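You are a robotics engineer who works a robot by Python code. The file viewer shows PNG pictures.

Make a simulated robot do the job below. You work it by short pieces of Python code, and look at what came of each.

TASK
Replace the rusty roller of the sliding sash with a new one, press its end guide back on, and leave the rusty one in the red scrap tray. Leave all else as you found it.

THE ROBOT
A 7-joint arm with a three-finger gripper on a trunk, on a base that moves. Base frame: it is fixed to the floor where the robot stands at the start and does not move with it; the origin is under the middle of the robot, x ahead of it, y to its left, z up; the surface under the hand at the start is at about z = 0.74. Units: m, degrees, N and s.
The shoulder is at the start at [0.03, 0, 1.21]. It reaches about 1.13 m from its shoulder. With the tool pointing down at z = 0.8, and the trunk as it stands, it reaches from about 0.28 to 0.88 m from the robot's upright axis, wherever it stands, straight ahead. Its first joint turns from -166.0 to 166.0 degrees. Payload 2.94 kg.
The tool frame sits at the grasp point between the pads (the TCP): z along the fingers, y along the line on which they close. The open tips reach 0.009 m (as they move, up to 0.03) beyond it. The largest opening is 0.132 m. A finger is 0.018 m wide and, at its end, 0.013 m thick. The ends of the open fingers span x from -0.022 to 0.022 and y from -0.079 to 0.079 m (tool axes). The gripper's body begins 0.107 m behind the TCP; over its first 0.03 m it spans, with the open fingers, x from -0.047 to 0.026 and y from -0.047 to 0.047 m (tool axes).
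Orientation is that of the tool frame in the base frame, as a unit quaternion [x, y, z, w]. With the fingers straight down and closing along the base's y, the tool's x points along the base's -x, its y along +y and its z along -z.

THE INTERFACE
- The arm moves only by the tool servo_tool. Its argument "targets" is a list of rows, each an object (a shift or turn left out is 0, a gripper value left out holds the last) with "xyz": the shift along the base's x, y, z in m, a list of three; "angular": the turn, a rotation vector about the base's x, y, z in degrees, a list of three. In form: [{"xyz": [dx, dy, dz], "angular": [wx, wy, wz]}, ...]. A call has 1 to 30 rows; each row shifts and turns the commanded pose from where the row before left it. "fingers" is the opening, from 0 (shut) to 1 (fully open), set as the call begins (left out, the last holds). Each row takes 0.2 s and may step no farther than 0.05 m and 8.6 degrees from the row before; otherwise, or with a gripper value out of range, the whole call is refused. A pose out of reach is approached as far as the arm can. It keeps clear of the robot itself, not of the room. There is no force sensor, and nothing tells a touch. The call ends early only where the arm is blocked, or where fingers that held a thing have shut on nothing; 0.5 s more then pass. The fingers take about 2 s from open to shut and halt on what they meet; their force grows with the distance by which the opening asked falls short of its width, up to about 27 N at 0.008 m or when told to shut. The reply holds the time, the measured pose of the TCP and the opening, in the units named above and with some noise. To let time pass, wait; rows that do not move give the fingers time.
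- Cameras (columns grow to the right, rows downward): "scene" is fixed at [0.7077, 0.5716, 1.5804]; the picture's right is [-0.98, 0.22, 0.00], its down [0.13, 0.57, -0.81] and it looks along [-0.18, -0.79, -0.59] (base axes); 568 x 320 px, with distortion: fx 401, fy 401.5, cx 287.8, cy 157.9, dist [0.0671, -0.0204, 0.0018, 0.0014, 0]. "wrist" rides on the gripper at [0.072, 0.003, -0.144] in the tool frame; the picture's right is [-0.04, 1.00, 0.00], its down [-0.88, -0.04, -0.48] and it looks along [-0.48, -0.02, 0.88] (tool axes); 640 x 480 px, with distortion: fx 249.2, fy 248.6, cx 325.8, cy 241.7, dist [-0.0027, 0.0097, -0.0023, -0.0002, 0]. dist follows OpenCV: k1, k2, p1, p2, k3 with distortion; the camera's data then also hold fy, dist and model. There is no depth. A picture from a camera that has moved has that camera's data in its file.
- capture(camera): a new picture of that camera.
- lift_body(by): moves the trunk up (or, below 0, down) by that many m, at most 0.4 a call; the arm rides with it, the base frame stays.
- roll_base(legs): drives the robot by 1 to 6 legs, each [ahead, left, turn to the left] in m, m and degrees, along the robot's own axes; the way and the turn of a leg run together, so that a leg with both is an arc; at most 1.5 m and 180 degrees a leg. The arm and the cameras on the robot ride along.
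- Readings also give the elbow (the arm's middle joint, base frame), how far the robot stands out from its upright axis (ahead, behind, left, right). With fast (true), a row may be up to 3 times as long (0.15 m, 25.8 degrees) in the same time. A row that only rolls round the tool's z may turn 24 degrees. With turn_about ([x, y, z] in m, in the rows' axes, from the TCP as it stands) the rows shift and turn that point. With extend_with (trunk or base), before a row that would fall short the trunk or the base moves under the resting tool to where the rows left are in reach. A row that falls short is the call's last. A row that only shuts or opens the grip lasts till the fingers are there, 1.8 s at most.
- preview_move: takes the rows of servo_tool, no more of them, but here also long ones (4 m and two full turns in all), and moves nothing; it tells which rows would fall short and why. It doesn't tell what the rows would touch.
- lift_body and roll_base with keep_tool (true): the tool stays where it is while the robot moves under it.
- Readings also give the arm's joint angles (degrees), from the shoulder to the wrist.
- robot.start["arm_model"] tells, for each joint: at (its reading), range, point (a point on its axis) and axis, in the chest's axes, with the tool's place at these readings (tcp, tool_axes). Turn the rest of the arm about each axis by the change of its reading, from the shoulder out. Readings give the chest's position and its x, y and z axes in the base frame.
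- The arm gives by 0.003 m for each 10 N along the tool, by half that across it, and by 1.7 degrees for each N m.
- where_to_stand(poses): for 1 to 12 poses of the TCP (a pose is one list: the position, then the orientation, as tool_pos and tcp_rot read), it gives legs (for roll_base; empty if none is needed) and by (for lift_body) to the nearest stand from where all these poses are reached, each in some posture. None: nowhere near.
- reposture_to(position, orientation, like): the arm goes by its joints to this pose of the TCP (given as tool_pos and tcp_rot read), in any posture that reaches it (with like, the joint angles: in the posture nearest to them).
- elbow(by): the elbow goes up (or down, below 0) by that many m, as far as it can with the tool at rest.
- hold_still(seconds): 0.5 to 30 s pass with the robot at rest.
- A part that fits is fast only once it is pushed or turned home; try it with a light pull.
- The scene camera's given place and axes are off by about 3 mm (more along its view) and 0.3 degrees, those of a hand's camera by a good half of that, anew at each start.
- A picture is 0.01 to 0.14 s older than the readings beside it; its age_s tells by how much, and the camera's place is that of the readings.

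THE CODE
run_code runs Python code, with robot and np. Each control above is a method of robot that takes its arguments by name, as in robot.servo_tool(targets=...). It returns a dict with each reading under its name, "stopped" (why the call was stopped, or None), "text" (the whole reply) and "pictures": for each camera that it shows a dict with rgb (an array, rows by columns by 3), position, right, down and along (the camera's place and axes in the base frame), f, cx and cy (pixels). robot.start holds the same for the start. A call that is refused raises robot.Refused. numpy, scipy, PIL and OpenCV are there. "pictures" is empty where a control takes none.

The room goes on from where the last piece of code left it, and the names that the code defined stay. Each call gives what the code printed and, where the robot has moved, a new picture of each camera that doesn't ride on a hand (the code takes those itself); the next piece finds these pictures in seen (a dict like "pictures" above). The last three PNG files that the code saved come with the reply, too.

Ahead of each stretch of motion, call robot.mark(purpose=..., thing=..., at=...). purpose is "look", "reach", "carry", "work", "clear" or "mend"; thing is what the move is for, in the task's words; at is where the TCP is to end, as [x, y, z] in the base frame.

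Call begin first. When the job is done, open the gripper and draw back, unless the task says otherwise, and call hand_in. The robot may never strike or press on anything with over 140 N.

Request:
begin()

```text
The code runs in /workdir/runs/start0.
time: 0.0
tool_pos: [0.3067, -0.3935, 1.2275]
tcp_rot: [-0.001, 1.0, 0.001, 0.0]
finger_gap: 0.132
joint angles: [55.0, -2.8, 17.9, 100.4, 0.0, 64.4, -55.0]
elbow: [0.0789, -0.0719, 1.6386]
trunk travel left (down, up): [-0.273, 0.267]
robot x, y, heading: [0.0021, -0.0031, -0.0]
stands out: [0.368, 0.27, 0.271, 0.482]
chest position: [0.003, -0.0001, 1.2089]
chest axes: [[1.0, 0.0, -0.0022], [0.0, 1.0, 0.0014], [0.0022, -0.0014, 1.0]]
at 0 s; pictures: scene
```

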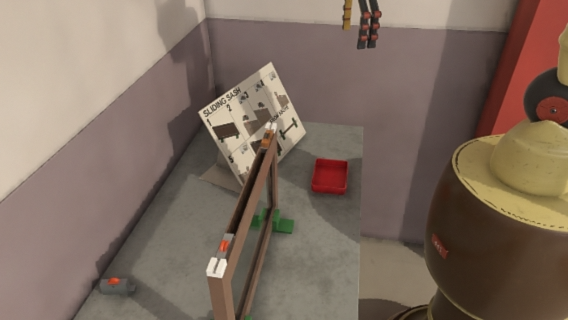

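```python
from PIL import Image
import cv2, json
print({k:(v if k not in('pictures',) else None) for k,v in robot.start.items()})
s=robot.capture(camera='scene'); w=robot.capture(camera='wrist')
ps=s['pictures']['scene']; pw=w['pictures']['wrist']
print({k:v for k,v in ps.items() if k!='rgb'}); print({k:v for k,v in pw.items() if k!='rgb'})
Image.fromarray(ps['rgb']).resize((1704,960),Image.LANCZOS).save('s0.png')
Image.fromarray(pw['rgb']).resize((1280,960),Image.LANCZOS).save('w0.png')
```

```text
{'stopped': None, 'text': 'time: 0.0\ntool_pos: [0.3067, -0.3935, 1.2275]\ntcp_rot: [-0.001, 1.0, 0.001, 0.0]\nfinger_gap: 0.132\njoint angles: [55.0, -2.8, 17.9, 100.4, 0.0, 64.4, -55.0]\nelbow: [0.0789, -0.0719, 1.6386]\ntrunk travel left (down, up): [-0.273, 0.267]\nrobot x, y, heading: [0.0021, -0.0031, -0.0]\nstands out: [0.368, 0.27, 0.271, 0.482]\nchest position: [0.003, -0.0001, 1.2089]\nchest axes: [[1.0, 0.0, -0.0022], [0.0, 1.0, 0.0014], [0.0022, -0.0014, 1.0]]', 'time': 0.0, 'tool_pos': [0.3067, -0.3935, 1.2275], 'tcp_rot': [-0.001, 1.0, 0.001, 0.0], 'finger_gap': 0.132, 'joint angles': [55.0, -2.8, 17.9, 100.4, 0.0, 64.4, -55.0], 'elbow': [0.0789, -0.0719, 1.6386], 'trunk travel left (down, up)': [-0.273, 0.267], 'robot x, y, heading': [0.0021, -0.0031, -0.0], 'stands out': [0.368, 0.27, 0.271, 0.482], 'chest position': [0.003, -0.0001, 1.2089], 'chest axes': [[1.0, 0.0, -0.0022], [0.0, 1.0, 0.0014], [0.0022, -0.0014, 1.0]], 'pictures': None, 'arm_model': {'at': [55.02, -2.84, 17.94, 100.43, 0.04, 64.4, -55.04], 'range': [[-164.0, 164.0], [-84.0, 118.0], [-26.0, 95.0], [2.0, 147.0], [-164.0, 164.0], [-115.0, 115.0], [-172.0, 172.0]], 'point': [[0.0277, 0.0015, -0.1769], [0.0274, 0.0017, 0.0011], [0.0205, 0.0111, 0.2244], [0.0765, -0.0692, 0.4297], [0.1551, -0.1815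, 0.4106], [0.3006, -0.3892, 0.2902], [0.3009, -0.3894, 0.2202]], 'axis': [[0.0022, -0.0014, -1.0], [0.8193, 0.5734, 0.001], [0.8193, 0.5734, 0.001], [0.8193, 0.5734, 0.001], [0.5183, -0.7399, -0.4289], [0.8195, 0.5731, 0.0016], [0.0033, -0.002, -1.0]], 'slides': [False, False, False, False, False, False, False], 'tcp': [0.3015, -0.3898, 0.0222], 'tool_axes': [[-1.0, 0.0, -0.0033], [0.0, 1.0, -0.002], [0.0033, -0.002, -1.0]]}}
{'position': array([0.7077, 0.5716, 1.5804]), 'right': array([-0.9757,  0.2189,  0.    ]), 'down': array([ 0.1282,  0.5714, -0.8106]), 'along': array([-0.1775, -0.791 , -0.5856]), 'f': 401.0, 'cx': 287.8, 'cy': 157.9, 'fy': 401.5, 'dist': array([ 0.0671, -0.0204,  0.0018,  0.0014,  0.    ]), 'model': 'radial', 'age_s': 0.062}
{'position': array([ 0.2338, -0.3908,  1.3708]), 'right': array([4.250e-02, 9.991e-01, 4.000e-04]), 'down': array([ 0.8795, -0.0375,  0.4744]), 'along': array([ 0.474 , -0.0198, -0.8803]), 'f': 249.2, 'cx': 325.8, 'cy': 241.7, 'fy': 248.6, 'dist': array([-0.0027,  0.0097, -0.0023, -0.0002,  0.    ]), 'model': 'radial', 'age_s': 0.08}
at 0 s; pictures: s0.png, w0.png
```

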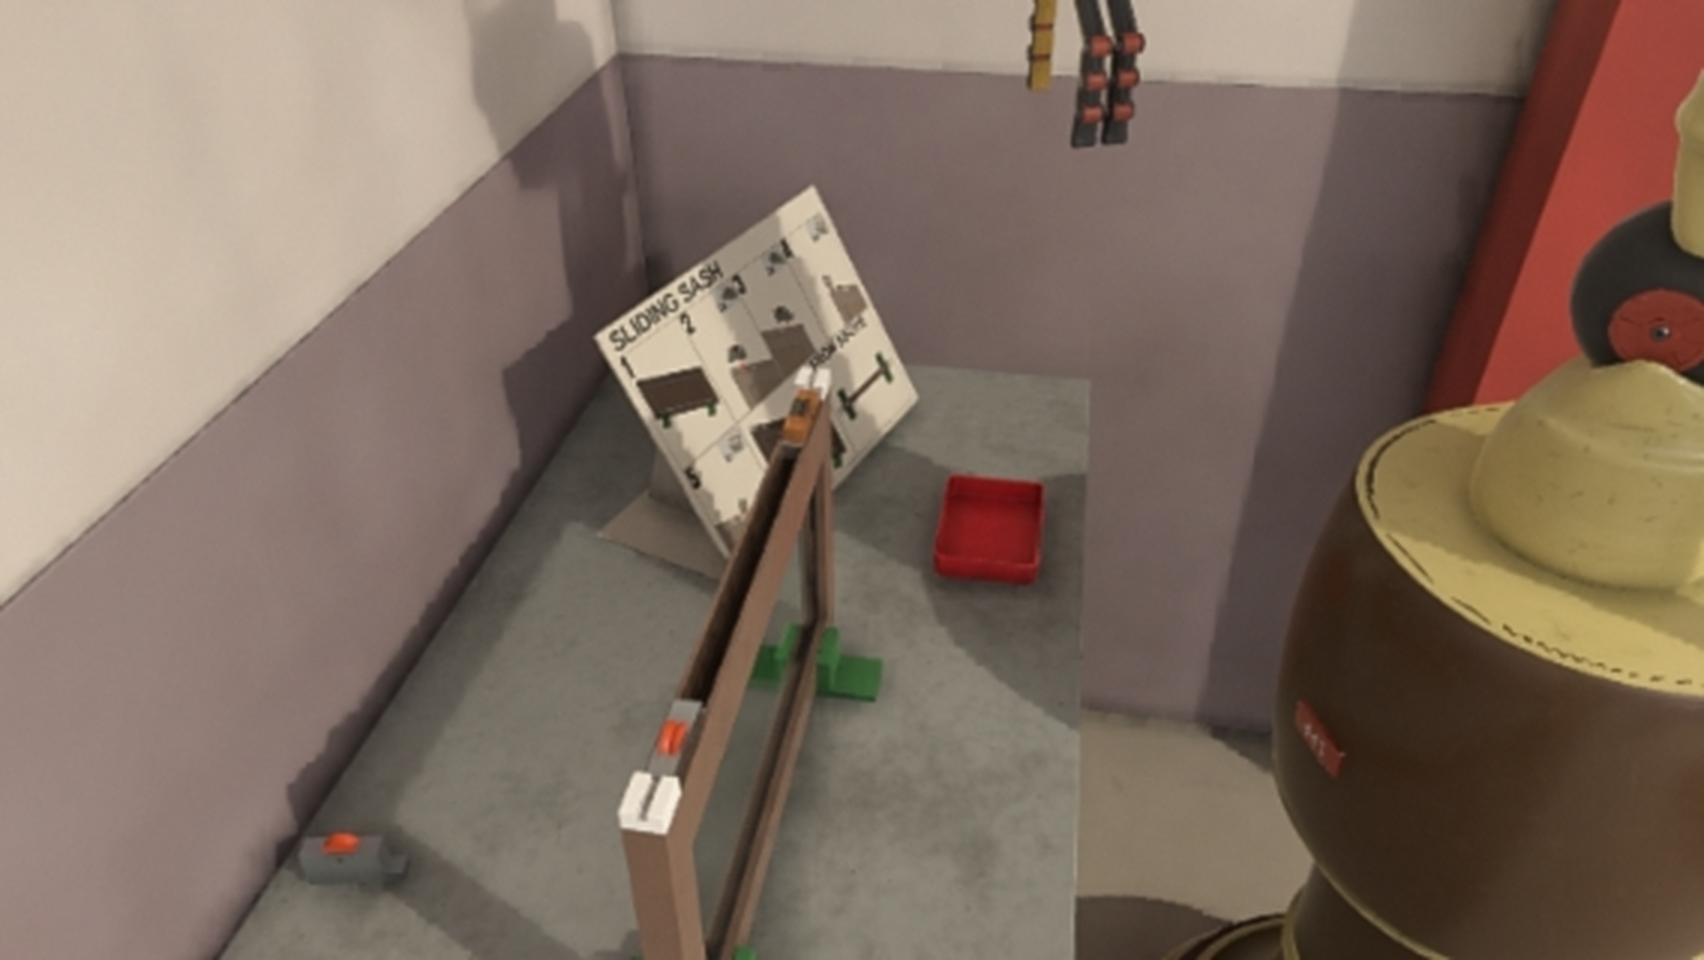

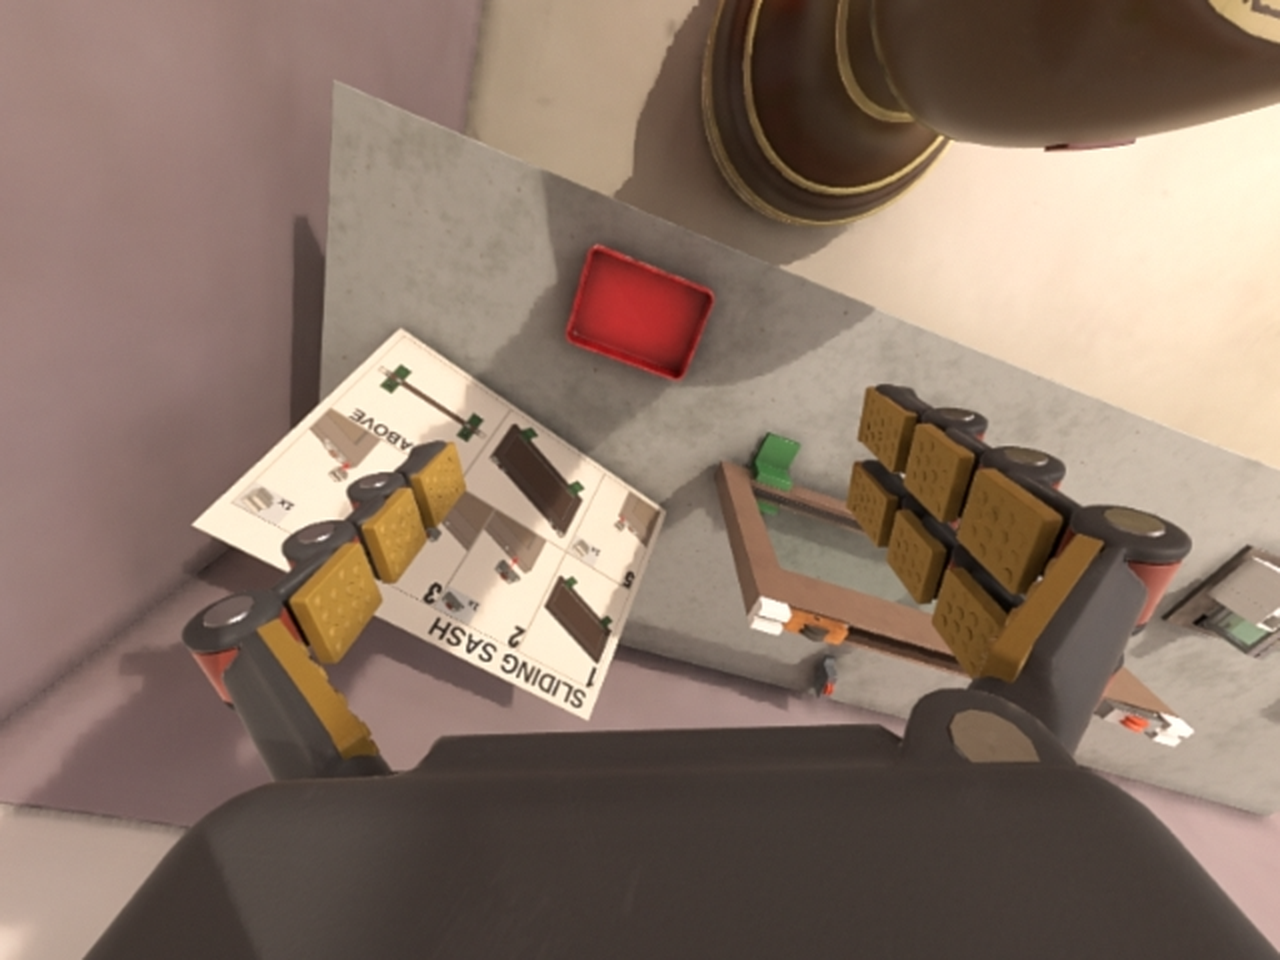

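```python
from scipy.spatial.transform import Rotation as Rot
def Kd(p): return np.array([[p['f'],0,p['cx']],[0,p['fy'],p['cy']],[0,0,1.]]), np.array(p['dist'],float)
def Rm(p): return np.array([p['right'],p['down'],p['along']],float)
def ray(p,u,v):
    K,d=Kd(p); x=cv2.undistortPoints(np.array([[[u,v]]],float),K,d)[0,0]
    r=Rm(p).T@np.array([x[0],x[1],1]); return np.array(p['position'],float), r/np.linalg.norm(r)
def onz(p,u,v,z):
    o,r=ray(p,u,v); return o+r*(z-o[2])/r[2]
def proj(p,X):
    X=np.atleast_2d(np.array(X,float)); K,d=Kd(p); c=(X-p['position'])@Rm(p).T
    return cv2.projectPoints(c,np.zeros(3),np.zeros(3),K,d)[0][:,0]
def tri(obs):
    A=np.zeros((3,3));b=np.zeros(3)
    for p,u,v in obs:
        o,r=ray(p,u,v);M=np.eye(3)-np.outer(r,r);A+=M;b+=M@o
    X=np.linalg.solve(A,b)
    return X,[np.round(proj(p,X)[0]-[u,v],1) for p,u,v in obs]
def grab(cam,n=4):
    L=[robot.capture(camera=cam) for i in range(n)]
    P=[l['pictures'][cam] for l in L]
    p=dict(P[-1]); p['rgb']=np.mean([q['rgb'].astype(float) for q in P],0).round().astype(np.uint8)
    for k in('position','right','down','along'): p[k]=np.mean([q[k] for q in P],0)
    return p
def crop(p,box,k,name,grid=True,pts=None,gam=1.0):
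    from PIL import ImageDraw
    x0,y0,x1,y1=box
    a=p['rgb']
    if gam!=1: a=(255*(a/255.)**gam).astype(np.uint8)
    im=Image.fromarray(a).crop(box).resize(((x1-x0)*k,(y1-y0)*k),Image.BICUBIC)
    d=ImageDraw.Draw(im)
    if grid:
        st=10 if k>=5 else 20
        for x in range((x0//st+1)*st,x1,st):
            X=(x-x0+.5)*k; d.line([X,0,X,8],fill=(0,255,255)); d.text((X+2,8),str(x),fill=(0,255,255))
        for y in range((y0//st+1)*st,y1,st):
            Y=(y-y0+.5)*k; d.line([0,Y,8,Y],fill=(0,255,255)); d.text((10,Y-4),str(y),fill=(0,255,255))
    if pts is not None:
        for u,v in pts:
            X=(u-x0+.5)*k;Y=(v-y0+.5)*k; d.ellipse([X-2,Y-2,X+2,Y+2],outline=(0,255,0))
    im.save(name)
S0=grab('scene',8); W0=grab('wrist',8)
crop(S0,(190,55,320,195),8,'a.png')
im=Image.fromarray(W0['rgb']).crop((90,155,345,365)).resize((1275,1050),Image.BICUBIC).rotate(180+25,Image.BICUBIC); im.save('b.png')
crop(W0,(350,200,640,400),5,'c.png')
```

```text
at 0 s; pictures: a.png, b.png, c.png
```

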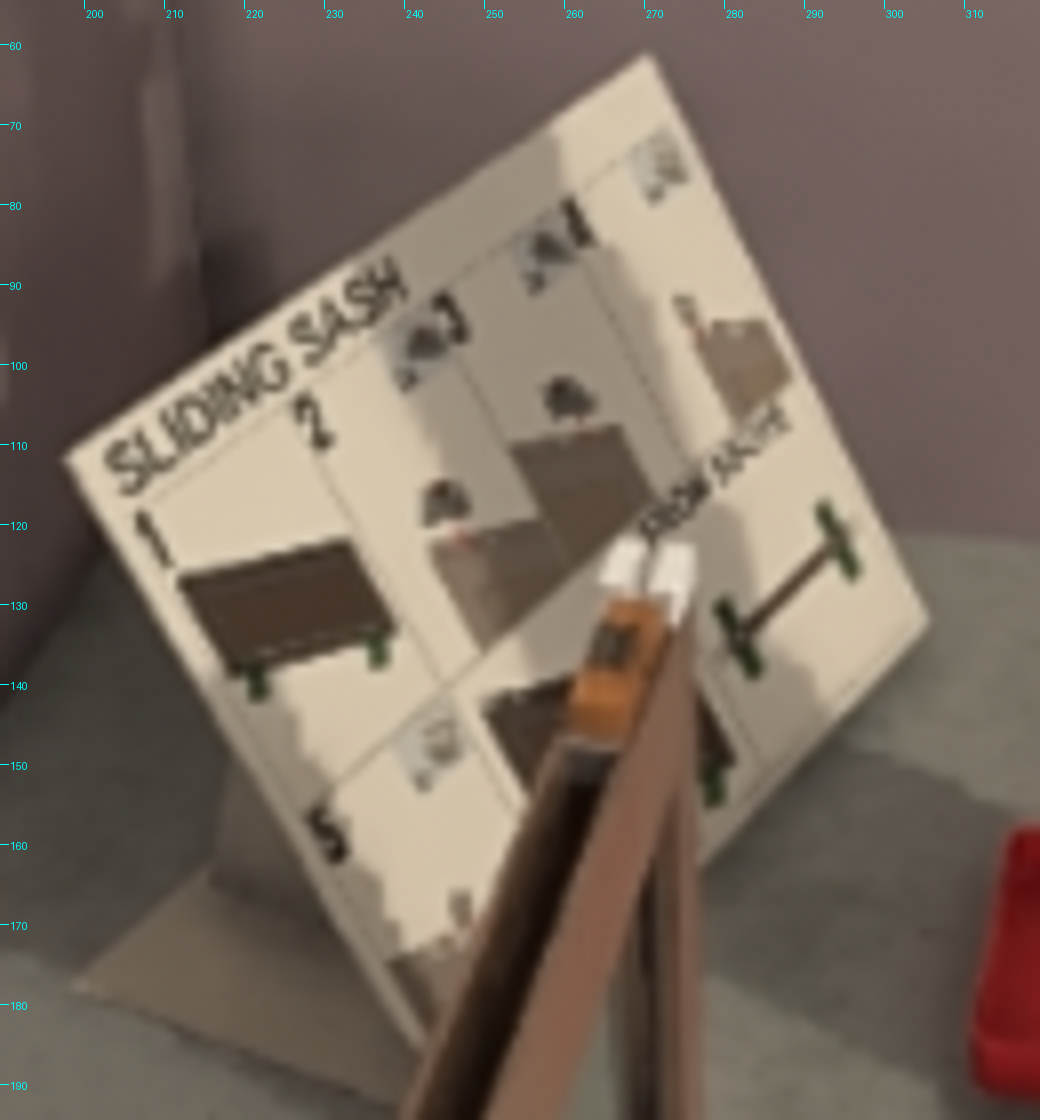

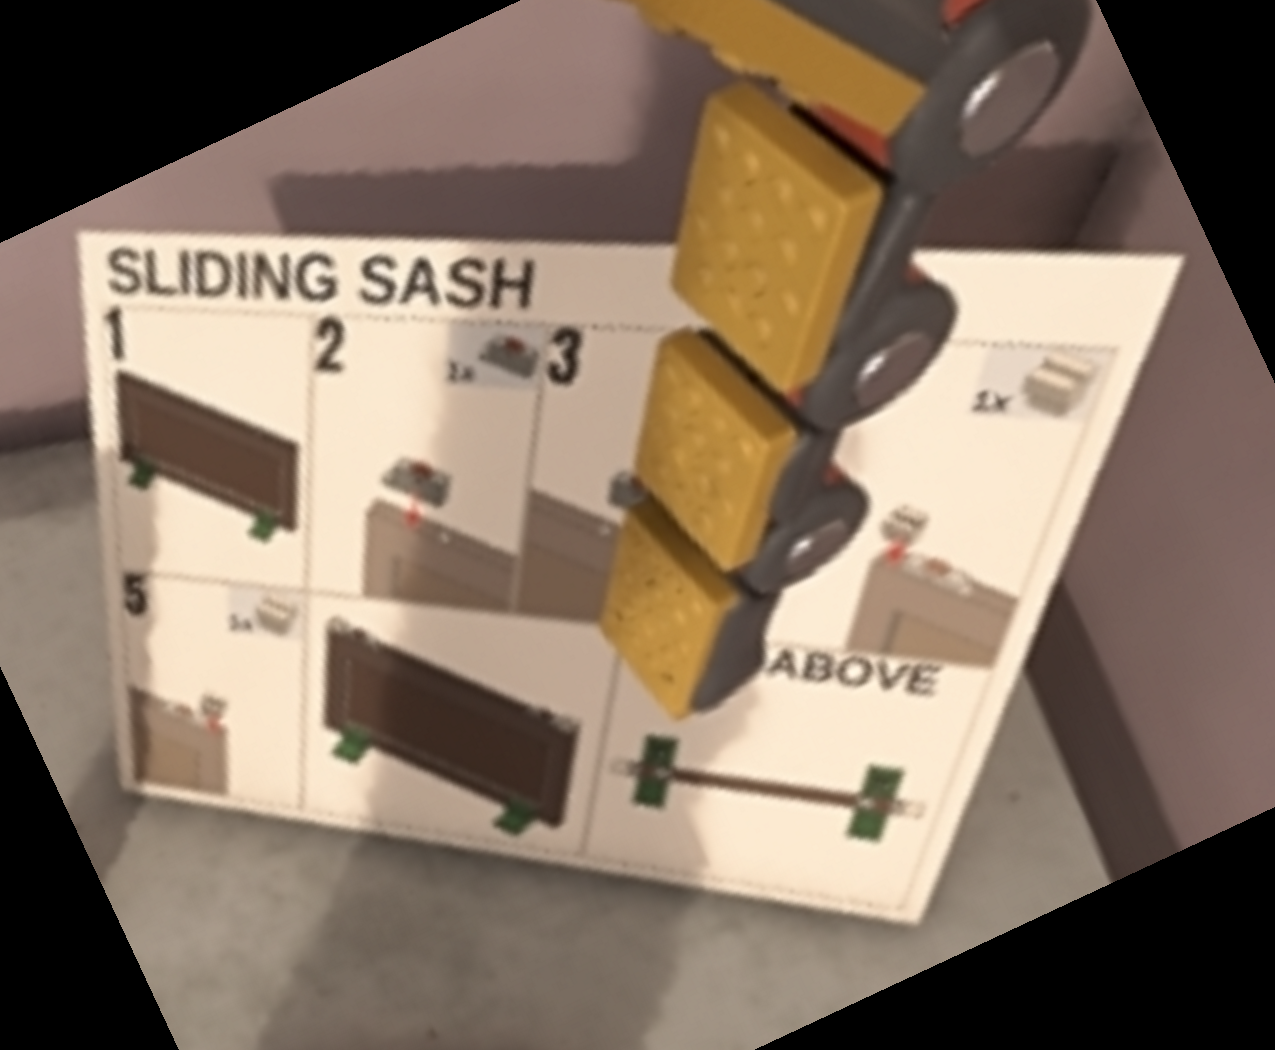

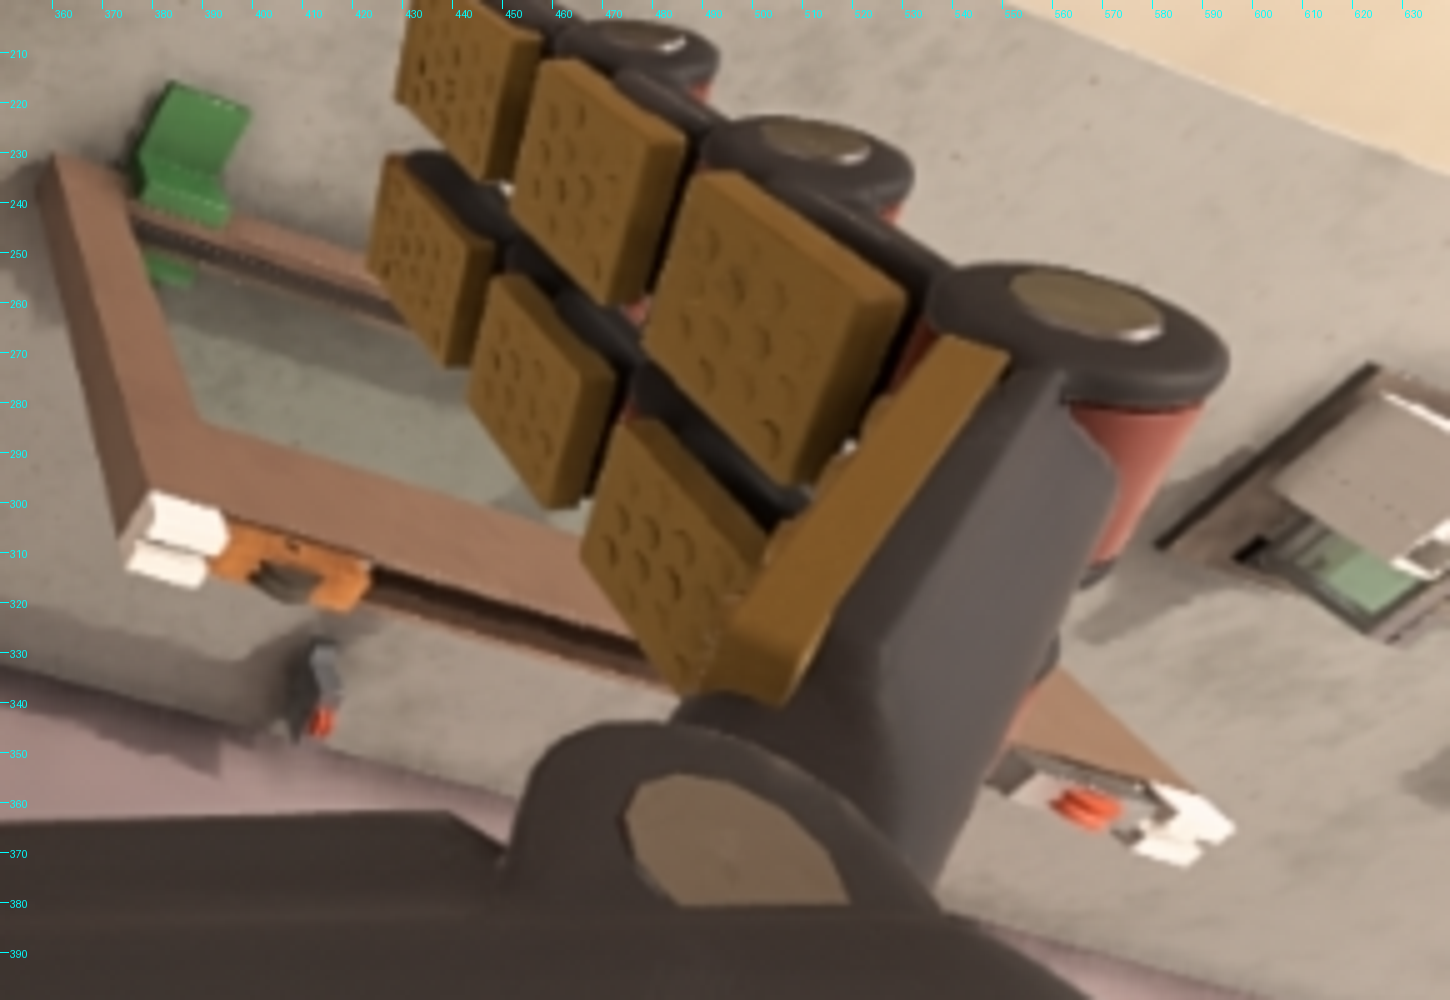

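```python
crop(S0,(245,110,295,165),18,'a.png')
crop(S0,(190,220,255,290),14,'b.png')
crop(S0,(85,260,150,310),18,'c.png')
```

```text
at 0 s; pictures: a.png, b.png, c.png
```

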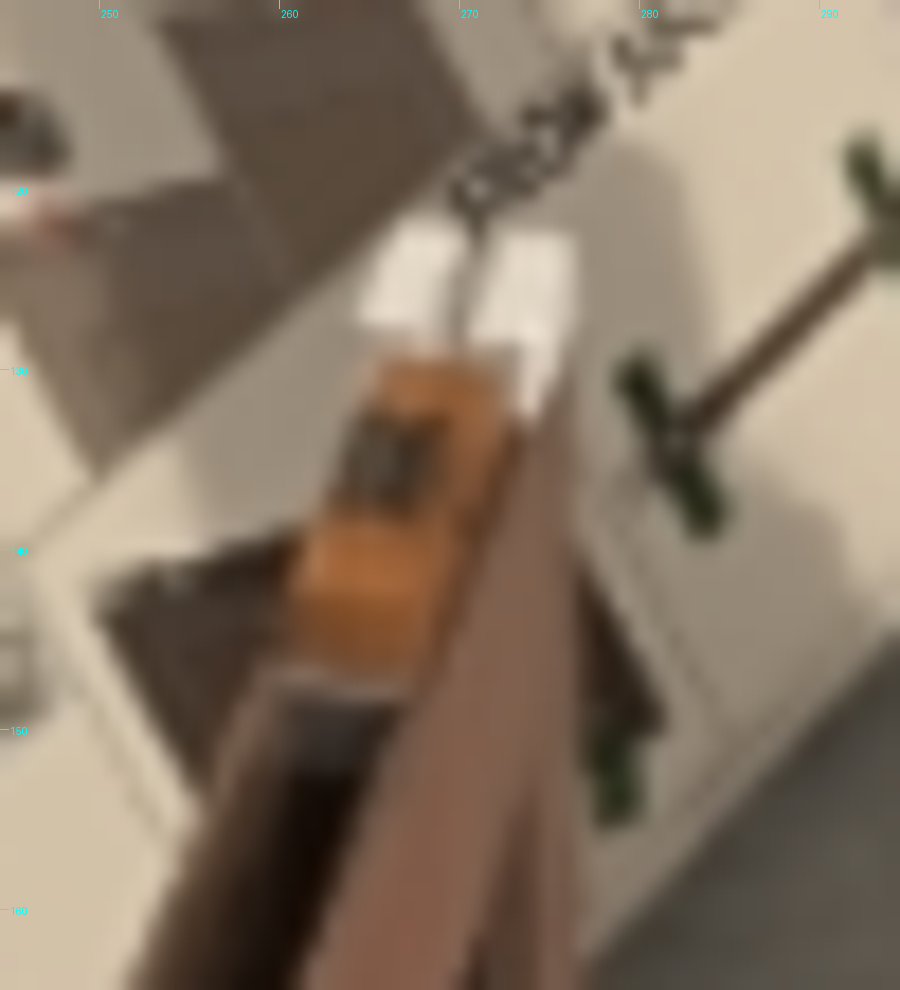

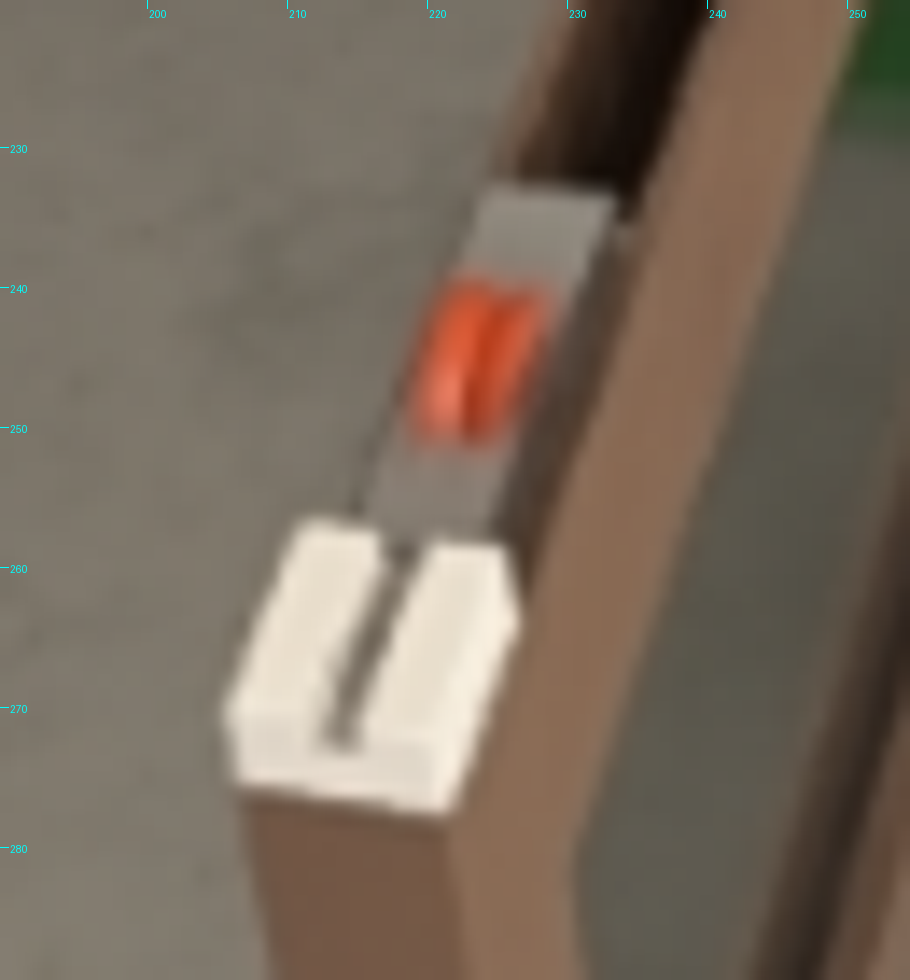

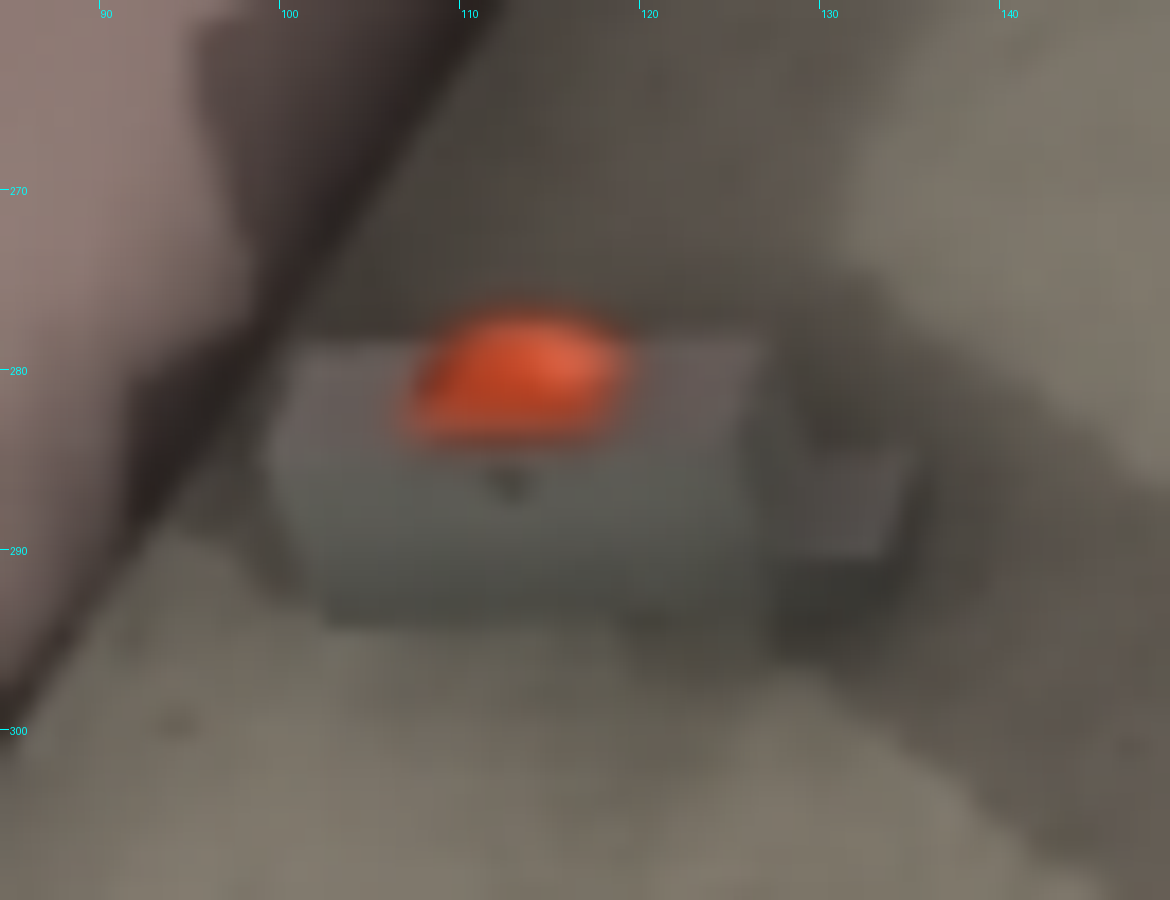

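```python
np.set_printoptions(precision=4,suppress=True)
print('new wheel',tri([(S0,113.5,280),(W0,413.5,343.5)]))
print('good wheel',tri([(S0,223.8,244),(W0,566.5,361)]))
print('rusty wheel',tri([(S0,266,134.5),(W0,406.5,316)]))
print('guide R top',tri([(S0,270.3,125),(W0,384.5,308.5)]))
print('guide L top',tri([(S0,215.8,264),(W0,586,365.5)]))
print('guide R outer-robot corner',tri([(S0,276.2,122.7),(W0,378,302)]))
print('tray',tri([(S0,312,187),(W0,340,189)]),tri([(S0,346,190),(W0,356.5,146)]),tri([(S0,348,160.5),(W0,297,122)]),tri([(S0,316,158),(W0,282.5,169)]))
for uv in [(167,40),(640,228),(636,408),(310,323)]: print('table',onz(W0,*uv,0.74))
for uv in [(363,126),(358,319),(72,319),(200,128)]: print('tableS',onz(S0,*uv,0.74))
print('tablecorner',tri([(S0,363,126),(W0,167,40)]))
print('card',tri([(S0,197.5,111.5),(W0,293.5,359)]),tri([(S0,270.5,61),(W0,96,262)]),tri([(S0,305.5,132),(W0,200.5,164)]))
print(onz(W0,332,256,0.745))
crop(W0,(365,285,435,355),14,'a.png')
crop(W0,(535,325,605,385),14,'b.png')
crop(S0,(230,185,310,320),7,'c.png')
```

```text
new wheel (array([ 0.9744, -0.1171,  0.7781]), [array([1.2, 0.9]), array([-0.3,  1. ])])
good wheel (array([0.7093, 0.0738, 1.0417]), [array([1.2, 0.7]), array([-0.5,  1.1])])
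rusty wheel (array([ 0.5736, -0.2609,  1.0415]), [array([1.2, 0.9]), array([-0.8,  1.8])])
guide R top (array([ 0.5545, -0.3021,  1.0416]), [array([1.3, 1. ]), array([-0.9,  2.2])])
guide L top (array([0.7251, 0.1163, 1.0424]), [array([2. , 1.1]), array([-0.8,  1.7])])
guide R outer-robot corner (array([ 0.5378, -0.3137,  1.0406]), [array([0.8, 0.6]), array([-0.6,  1.5])])
tray (array([ 0.4168, -0.3639,  0.7604]), [array([0.8, 0.3]), array([-0.4,  0.9])]) (array([ 0.3173, -0.3247,  0.7626]), [array([0.9, 0.2]), array([-0.6,  1.2])]) (array([ 0.2632, -0.4559,  0.7739]), [array([1.3, 0.3]), array([-0.8,  2.1])]) (array([ 0.3625, -0.5012,  0.7671]), [array([1.3, 0.5]), array([-0.8,  1.9])])
table [ 0.1056 -0.7007  0.74  ]
table [0.5703 0.4601 0.74  ]
table [1.4568 0.9045 0.74  ]
table [ 0.8949 -0.4739  0.74  ]
tableS [ 0.1112 -0.7106  0.74  ]
tableS [0.4341 0.0826 0.74  ]
tableS [ 1.0667 -0.0644  0.74  ]
tableS [ 0.7495 -0.8383  0.74  ]
tablecorner (array([ 0.1108, -0.7003,  0.7453]), [array([1.2, 0.2]), array([-0.3,  2.8])])
card (array([ 0.7373, -0.4871,  1.0018]), [array([0.8, 1. ]), array([-0.7,  1.6])]) (array([ 0.4606, -0.808 ,  1.0022]), [array([0.7, 1. ]), array([-1.9,  2. ])]) (array([ 0.3467, -0.7035,  0.7461]), [array([1.1, 0.6]), array([-0.8,  1.8])])
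[ 0.6195 -0.3887  0.745 ]
at 0 s; pictures: a.png, b.png, c.png
```

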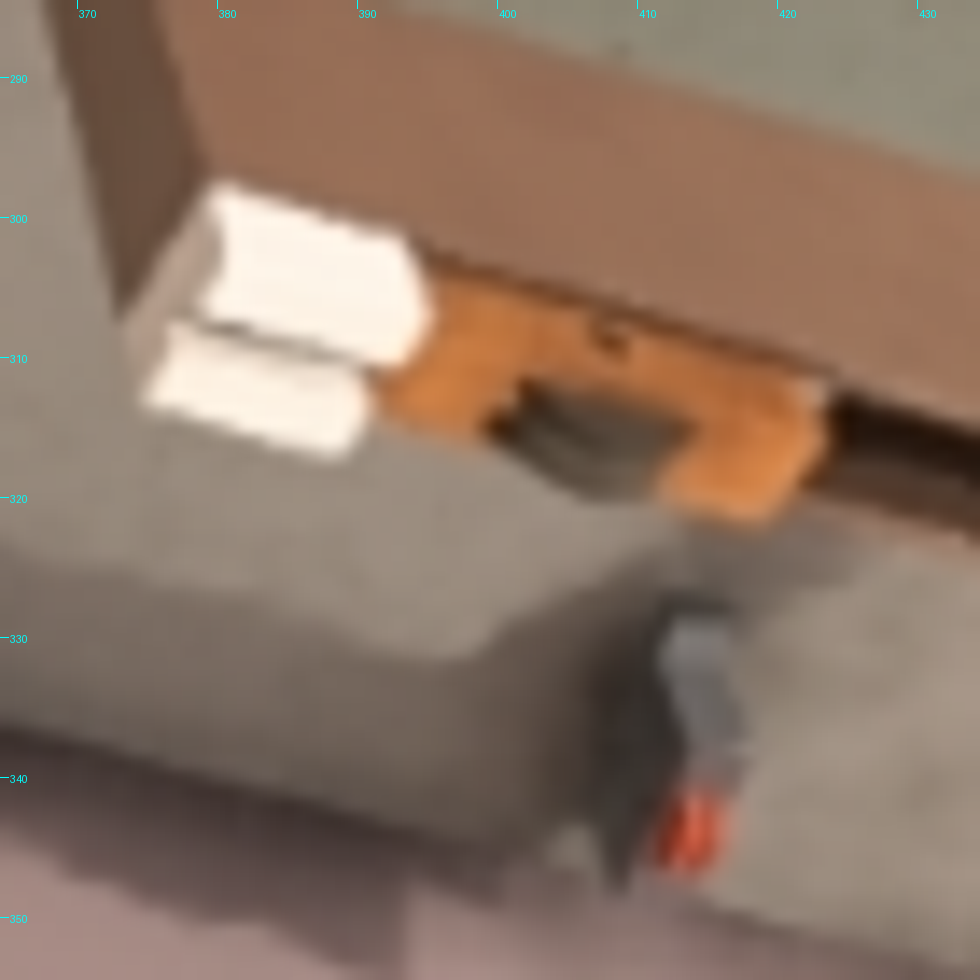

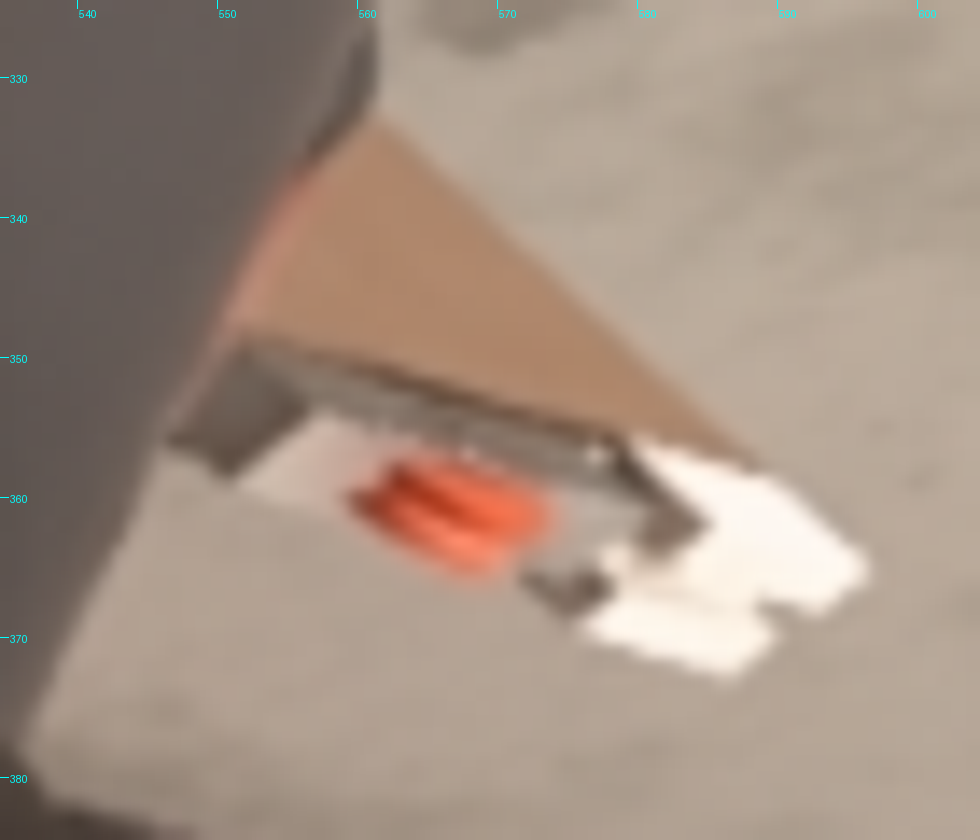

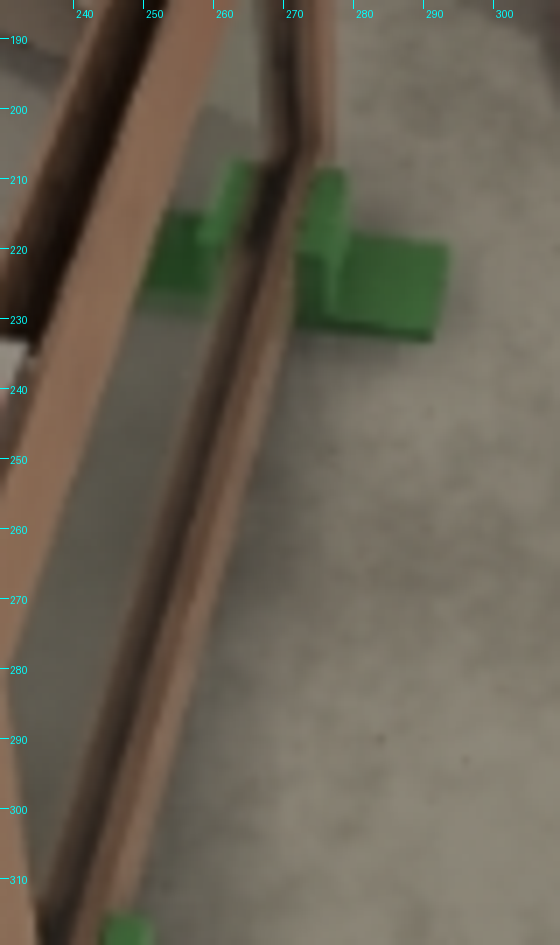

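```python
def rd(n=6):
    L=[robot.capture(camera='scene') for i in range(n)]
    P=np.array([l['tool_pos'] for l in L]); R=Rot.from_quat([l['tcp_rot'] for l in L]).mean()
    return P.mean(0),R,np.mean([l['finger_gap'] for l in L]),P.std(0)
print(s['text'])
def ori(yaw,lean=0):
    # tool x heading = yaw; lean>0 tips the hand's body toward tool +x (fingers point to -x)
    a=np.radians(yaw); x=np.array([np.cos(a),np.sin(a),0]); z=np.array([0,0,-1.]); y=np.cross(z,x)
    return Rot.from_matrix(np.c_[x,y,z])*Rot.from_euler('y',-lean,degrees=True)
AM=robot.start['arm_model']
def fk(q,chest=(0.003,0,1.209)):
    R=np.eye(3);t=np.zeros(3);pts=[]
    for i in range(7):
        p=np.array(AM['point'][i]);a=np.array(AM['axis'][i]);a=a/np.linalg.norm(a)
        pts.append(R@p+t)
        Ri=Rot.from_rotvec(a*np.radians(q[i]-AM['at'][i])).as_matrix()
        t=R@(p-Ri@p)+t;R=R@Ri
    pts.append(R@np.array(AM['tcp'])+t)
    return np.array(pts)+chest,R
p0=np.array(robot.start['tool_pos']);R0=Rot.from_quat(robot.start['tcp_rot'])
def prev(poses,p=p0,R=R0):
    rows=[]
    for q,Q in poses:
        rows.append({'xyz':list(map(float,np.array(q)-p)),'angular':list(map(float,(Q*R.inv()).as_rotvec(degrees=True)))});p=np.array(q);R=Q
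    return robot.preview_move(targets=rows)['text']
print(prev([([0.554,-0.302,1.15],ori(247.8)),([0.554,-0.302,1.06],ori(247.8))]))
for lean in (0,15,25):
    print(lean,ori(167.4,lean).as_matrix()[:,2],prev([([0.85,-0.117,1.15],ori(167.4,lean)),([0.97,-0.117,0.78],ori(167.4,lean))]))
    print(robot.where_to_stand(poses=[[0.97,-0.117,0.78]+list(ori(167.4,lean).as_quat()),[0.57,-0.26,1.05]+list(ori(247.8,lean).as_quat())])['text'])
```

```text
taken
every row is in reach
0 [ 0.  0. -1.] would fall short: row 2 (row 2: the arm is stretched; short by 0.278 m and 0.0 degrees; no clear posture reaches the last pose from here; it does with the base 0.2 m ahead and 0.0 to the left; with extend_with the robot looks for a place from which the rows are in reach)
legs: [[0.3, 0.0, 0.0]]
by: 0.0
15 [ 0.2526 -0.0565 -0.9659] would fall short: row 2 (row 2: the arm is stretched; short by 0.058 m and 0.0 degrees; no clear posture reaches the last pose from here; it does with the base 0.1 m ahead and 0.0 to the left; it does with the tool turned by [-7.0, -29.0, 0.0] degrees about the base axes; with extend_with the robot looks for a place from which the rows are in reach)
legs: [[0.225, 0.0, 0.0]]
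by: 0.0
25 [ 0.4124 -0.0922 -0.9063] every row is in reach
legs: [[0.15, 0.0, 0.0]]
by: -0.1
at 0 s; pictures: scene
```

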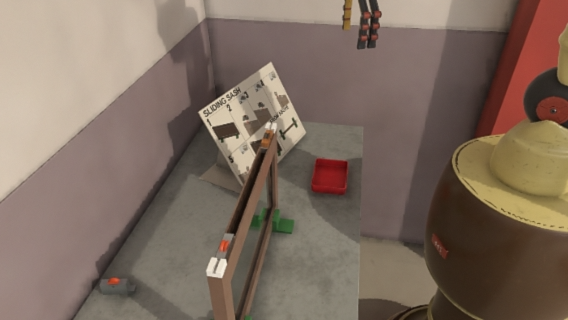

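```python
from scipy.interpolate import CubicSpline, PchipInterpolator
from scipy.spatial.transform import Slerp
CMD={'p':p0.copy(),'R':R0}; LAST={}
def mkrows(way,v=0.035,w=7.0,minrows=2,p=None,R=None):
    p=CMD['p'] if p is None else p; R=CMD['R'] if R is None else R
    P=[np.array(p,float)]+[np.array(a[0],float) for a in way]; Q=[R]
    for a in way: Q.append(Q[-1] if a[1] is None else a[1])
    L=[max(np.linalg.norm(P[i+1]-P[i])/v,np.degrees((Q[i+1]*Q[i].inv()).magnitude())/w,1e-3) for i in range(len(way))]
    T=np.r_[0,np.cumsum(L)]; N=max(minrows,int(np.ceil(T[-1]*1.1))+(2 if T[-1]>1.5 else 0))
    wt=np.ones(N)
    if N>=5: wt[0]=wt[-1]=0.35; wt[1]=wt[-2]=0.75
    elif N>=3: wt[0]=wt[-1]=0.6
    ts=np.clip(np.r_[0,np.cumsum(wt)]/wt.sum()*T[-1],0,T[-1])
    X=PchipInterpolator(T,np.array(P))(ts); RR=Slerp(T,Rot.concatenate(Q))(ts)
    rows=[{'xyz':[float(a) for a in X[i+1]-X[i]],'angular':[float(a) for a in (RR[i+1]*RR[i].inv()).as_rotvec(degrees=True)]} for i in range(N)]
    return rows,P[-1],Q[-1]
def rep(r):
    LAST.update(r); R=Rot.from_quat(r['tcp_rot'])
    print('t',r['time'],'pos',r['tool_pos'],'err mm',np.round((np.array(r['tool_pos'])-CMD['p'])*1000,1),'rot err',np.round((R*CMD['R'].inv()).as_rotvec(degrees=True),2),'gap',r['finger_gap'],'stopped',r['stopped'])
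def go(way,gap=None,v=0.035,w=7.0,minrows=2,**kw):
    rows,p,R=mkrows(way,v,w,minrows)
    if gap is not None: kw['fingers']=gap/0.132
    r=robot.servo_tool(targets=rows,**kw); CMD['p']=p;CMD['R']=R; rep(r)
    if r['stopped']: print(r['text'])
    return r
def grip(gap,n=1):
    r=robot.servo_tool(targets=[{'xyz':[0,0,0]}]*n,fingers=gap/0.132); rep(r); return r
robot.mark(purpose='reach',thing='end guide',at=[0.554,-0.302,1.06])
r=go([([0.554,-0.302,1.14],ori(247.8))],gap=0.055)
print(r['text'])
W1=grab('wrist');S1=grab('scene')
crop(W1,(0,0,640,480),2,'a.png'); crop(W1,(250,130,400,330),6,'b.png'); crop(S1,(220,0,330,160),7,'c.png')
```

```text
t 3.9 pos [0.5522, -0.3023, 1.1426] err mm [-1.8 -0.3  2.6] rot err [0.   0.   0.03] gap 0.0552 stopped None
time: 3.9
tool_pos: [0.5522, -0.3023, 1.1426]
tcp_rot: [-0.558, 0.83, 0.0, 0.0]
finger_gap: 0.0552
joint angles: [30.1, 15.2, 19.3, 85.8, 0.0, 59.6, -97.9]
elbow: [0.2207, -0.1083, 1.5854]
joints allow a turn about the tool's z of: [270.0, -70.0]
trunk travel left (down, up): [-0.273, 0.267]
robot x, y, heading: [0.0021, -0.0031, -0.0]
stands out: [0.615, 0.27, 0.271, 0.393]
chest position: [0.0054, -0.0013, 1.2089]
chest axes: [[1.0, 0.0, -0.0041], [0.0, 1.0, 0.0012], [0.0041, -0.0012, 1.0]]
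at 4 s; pictures: scene, a.png, b.png, c.png
```

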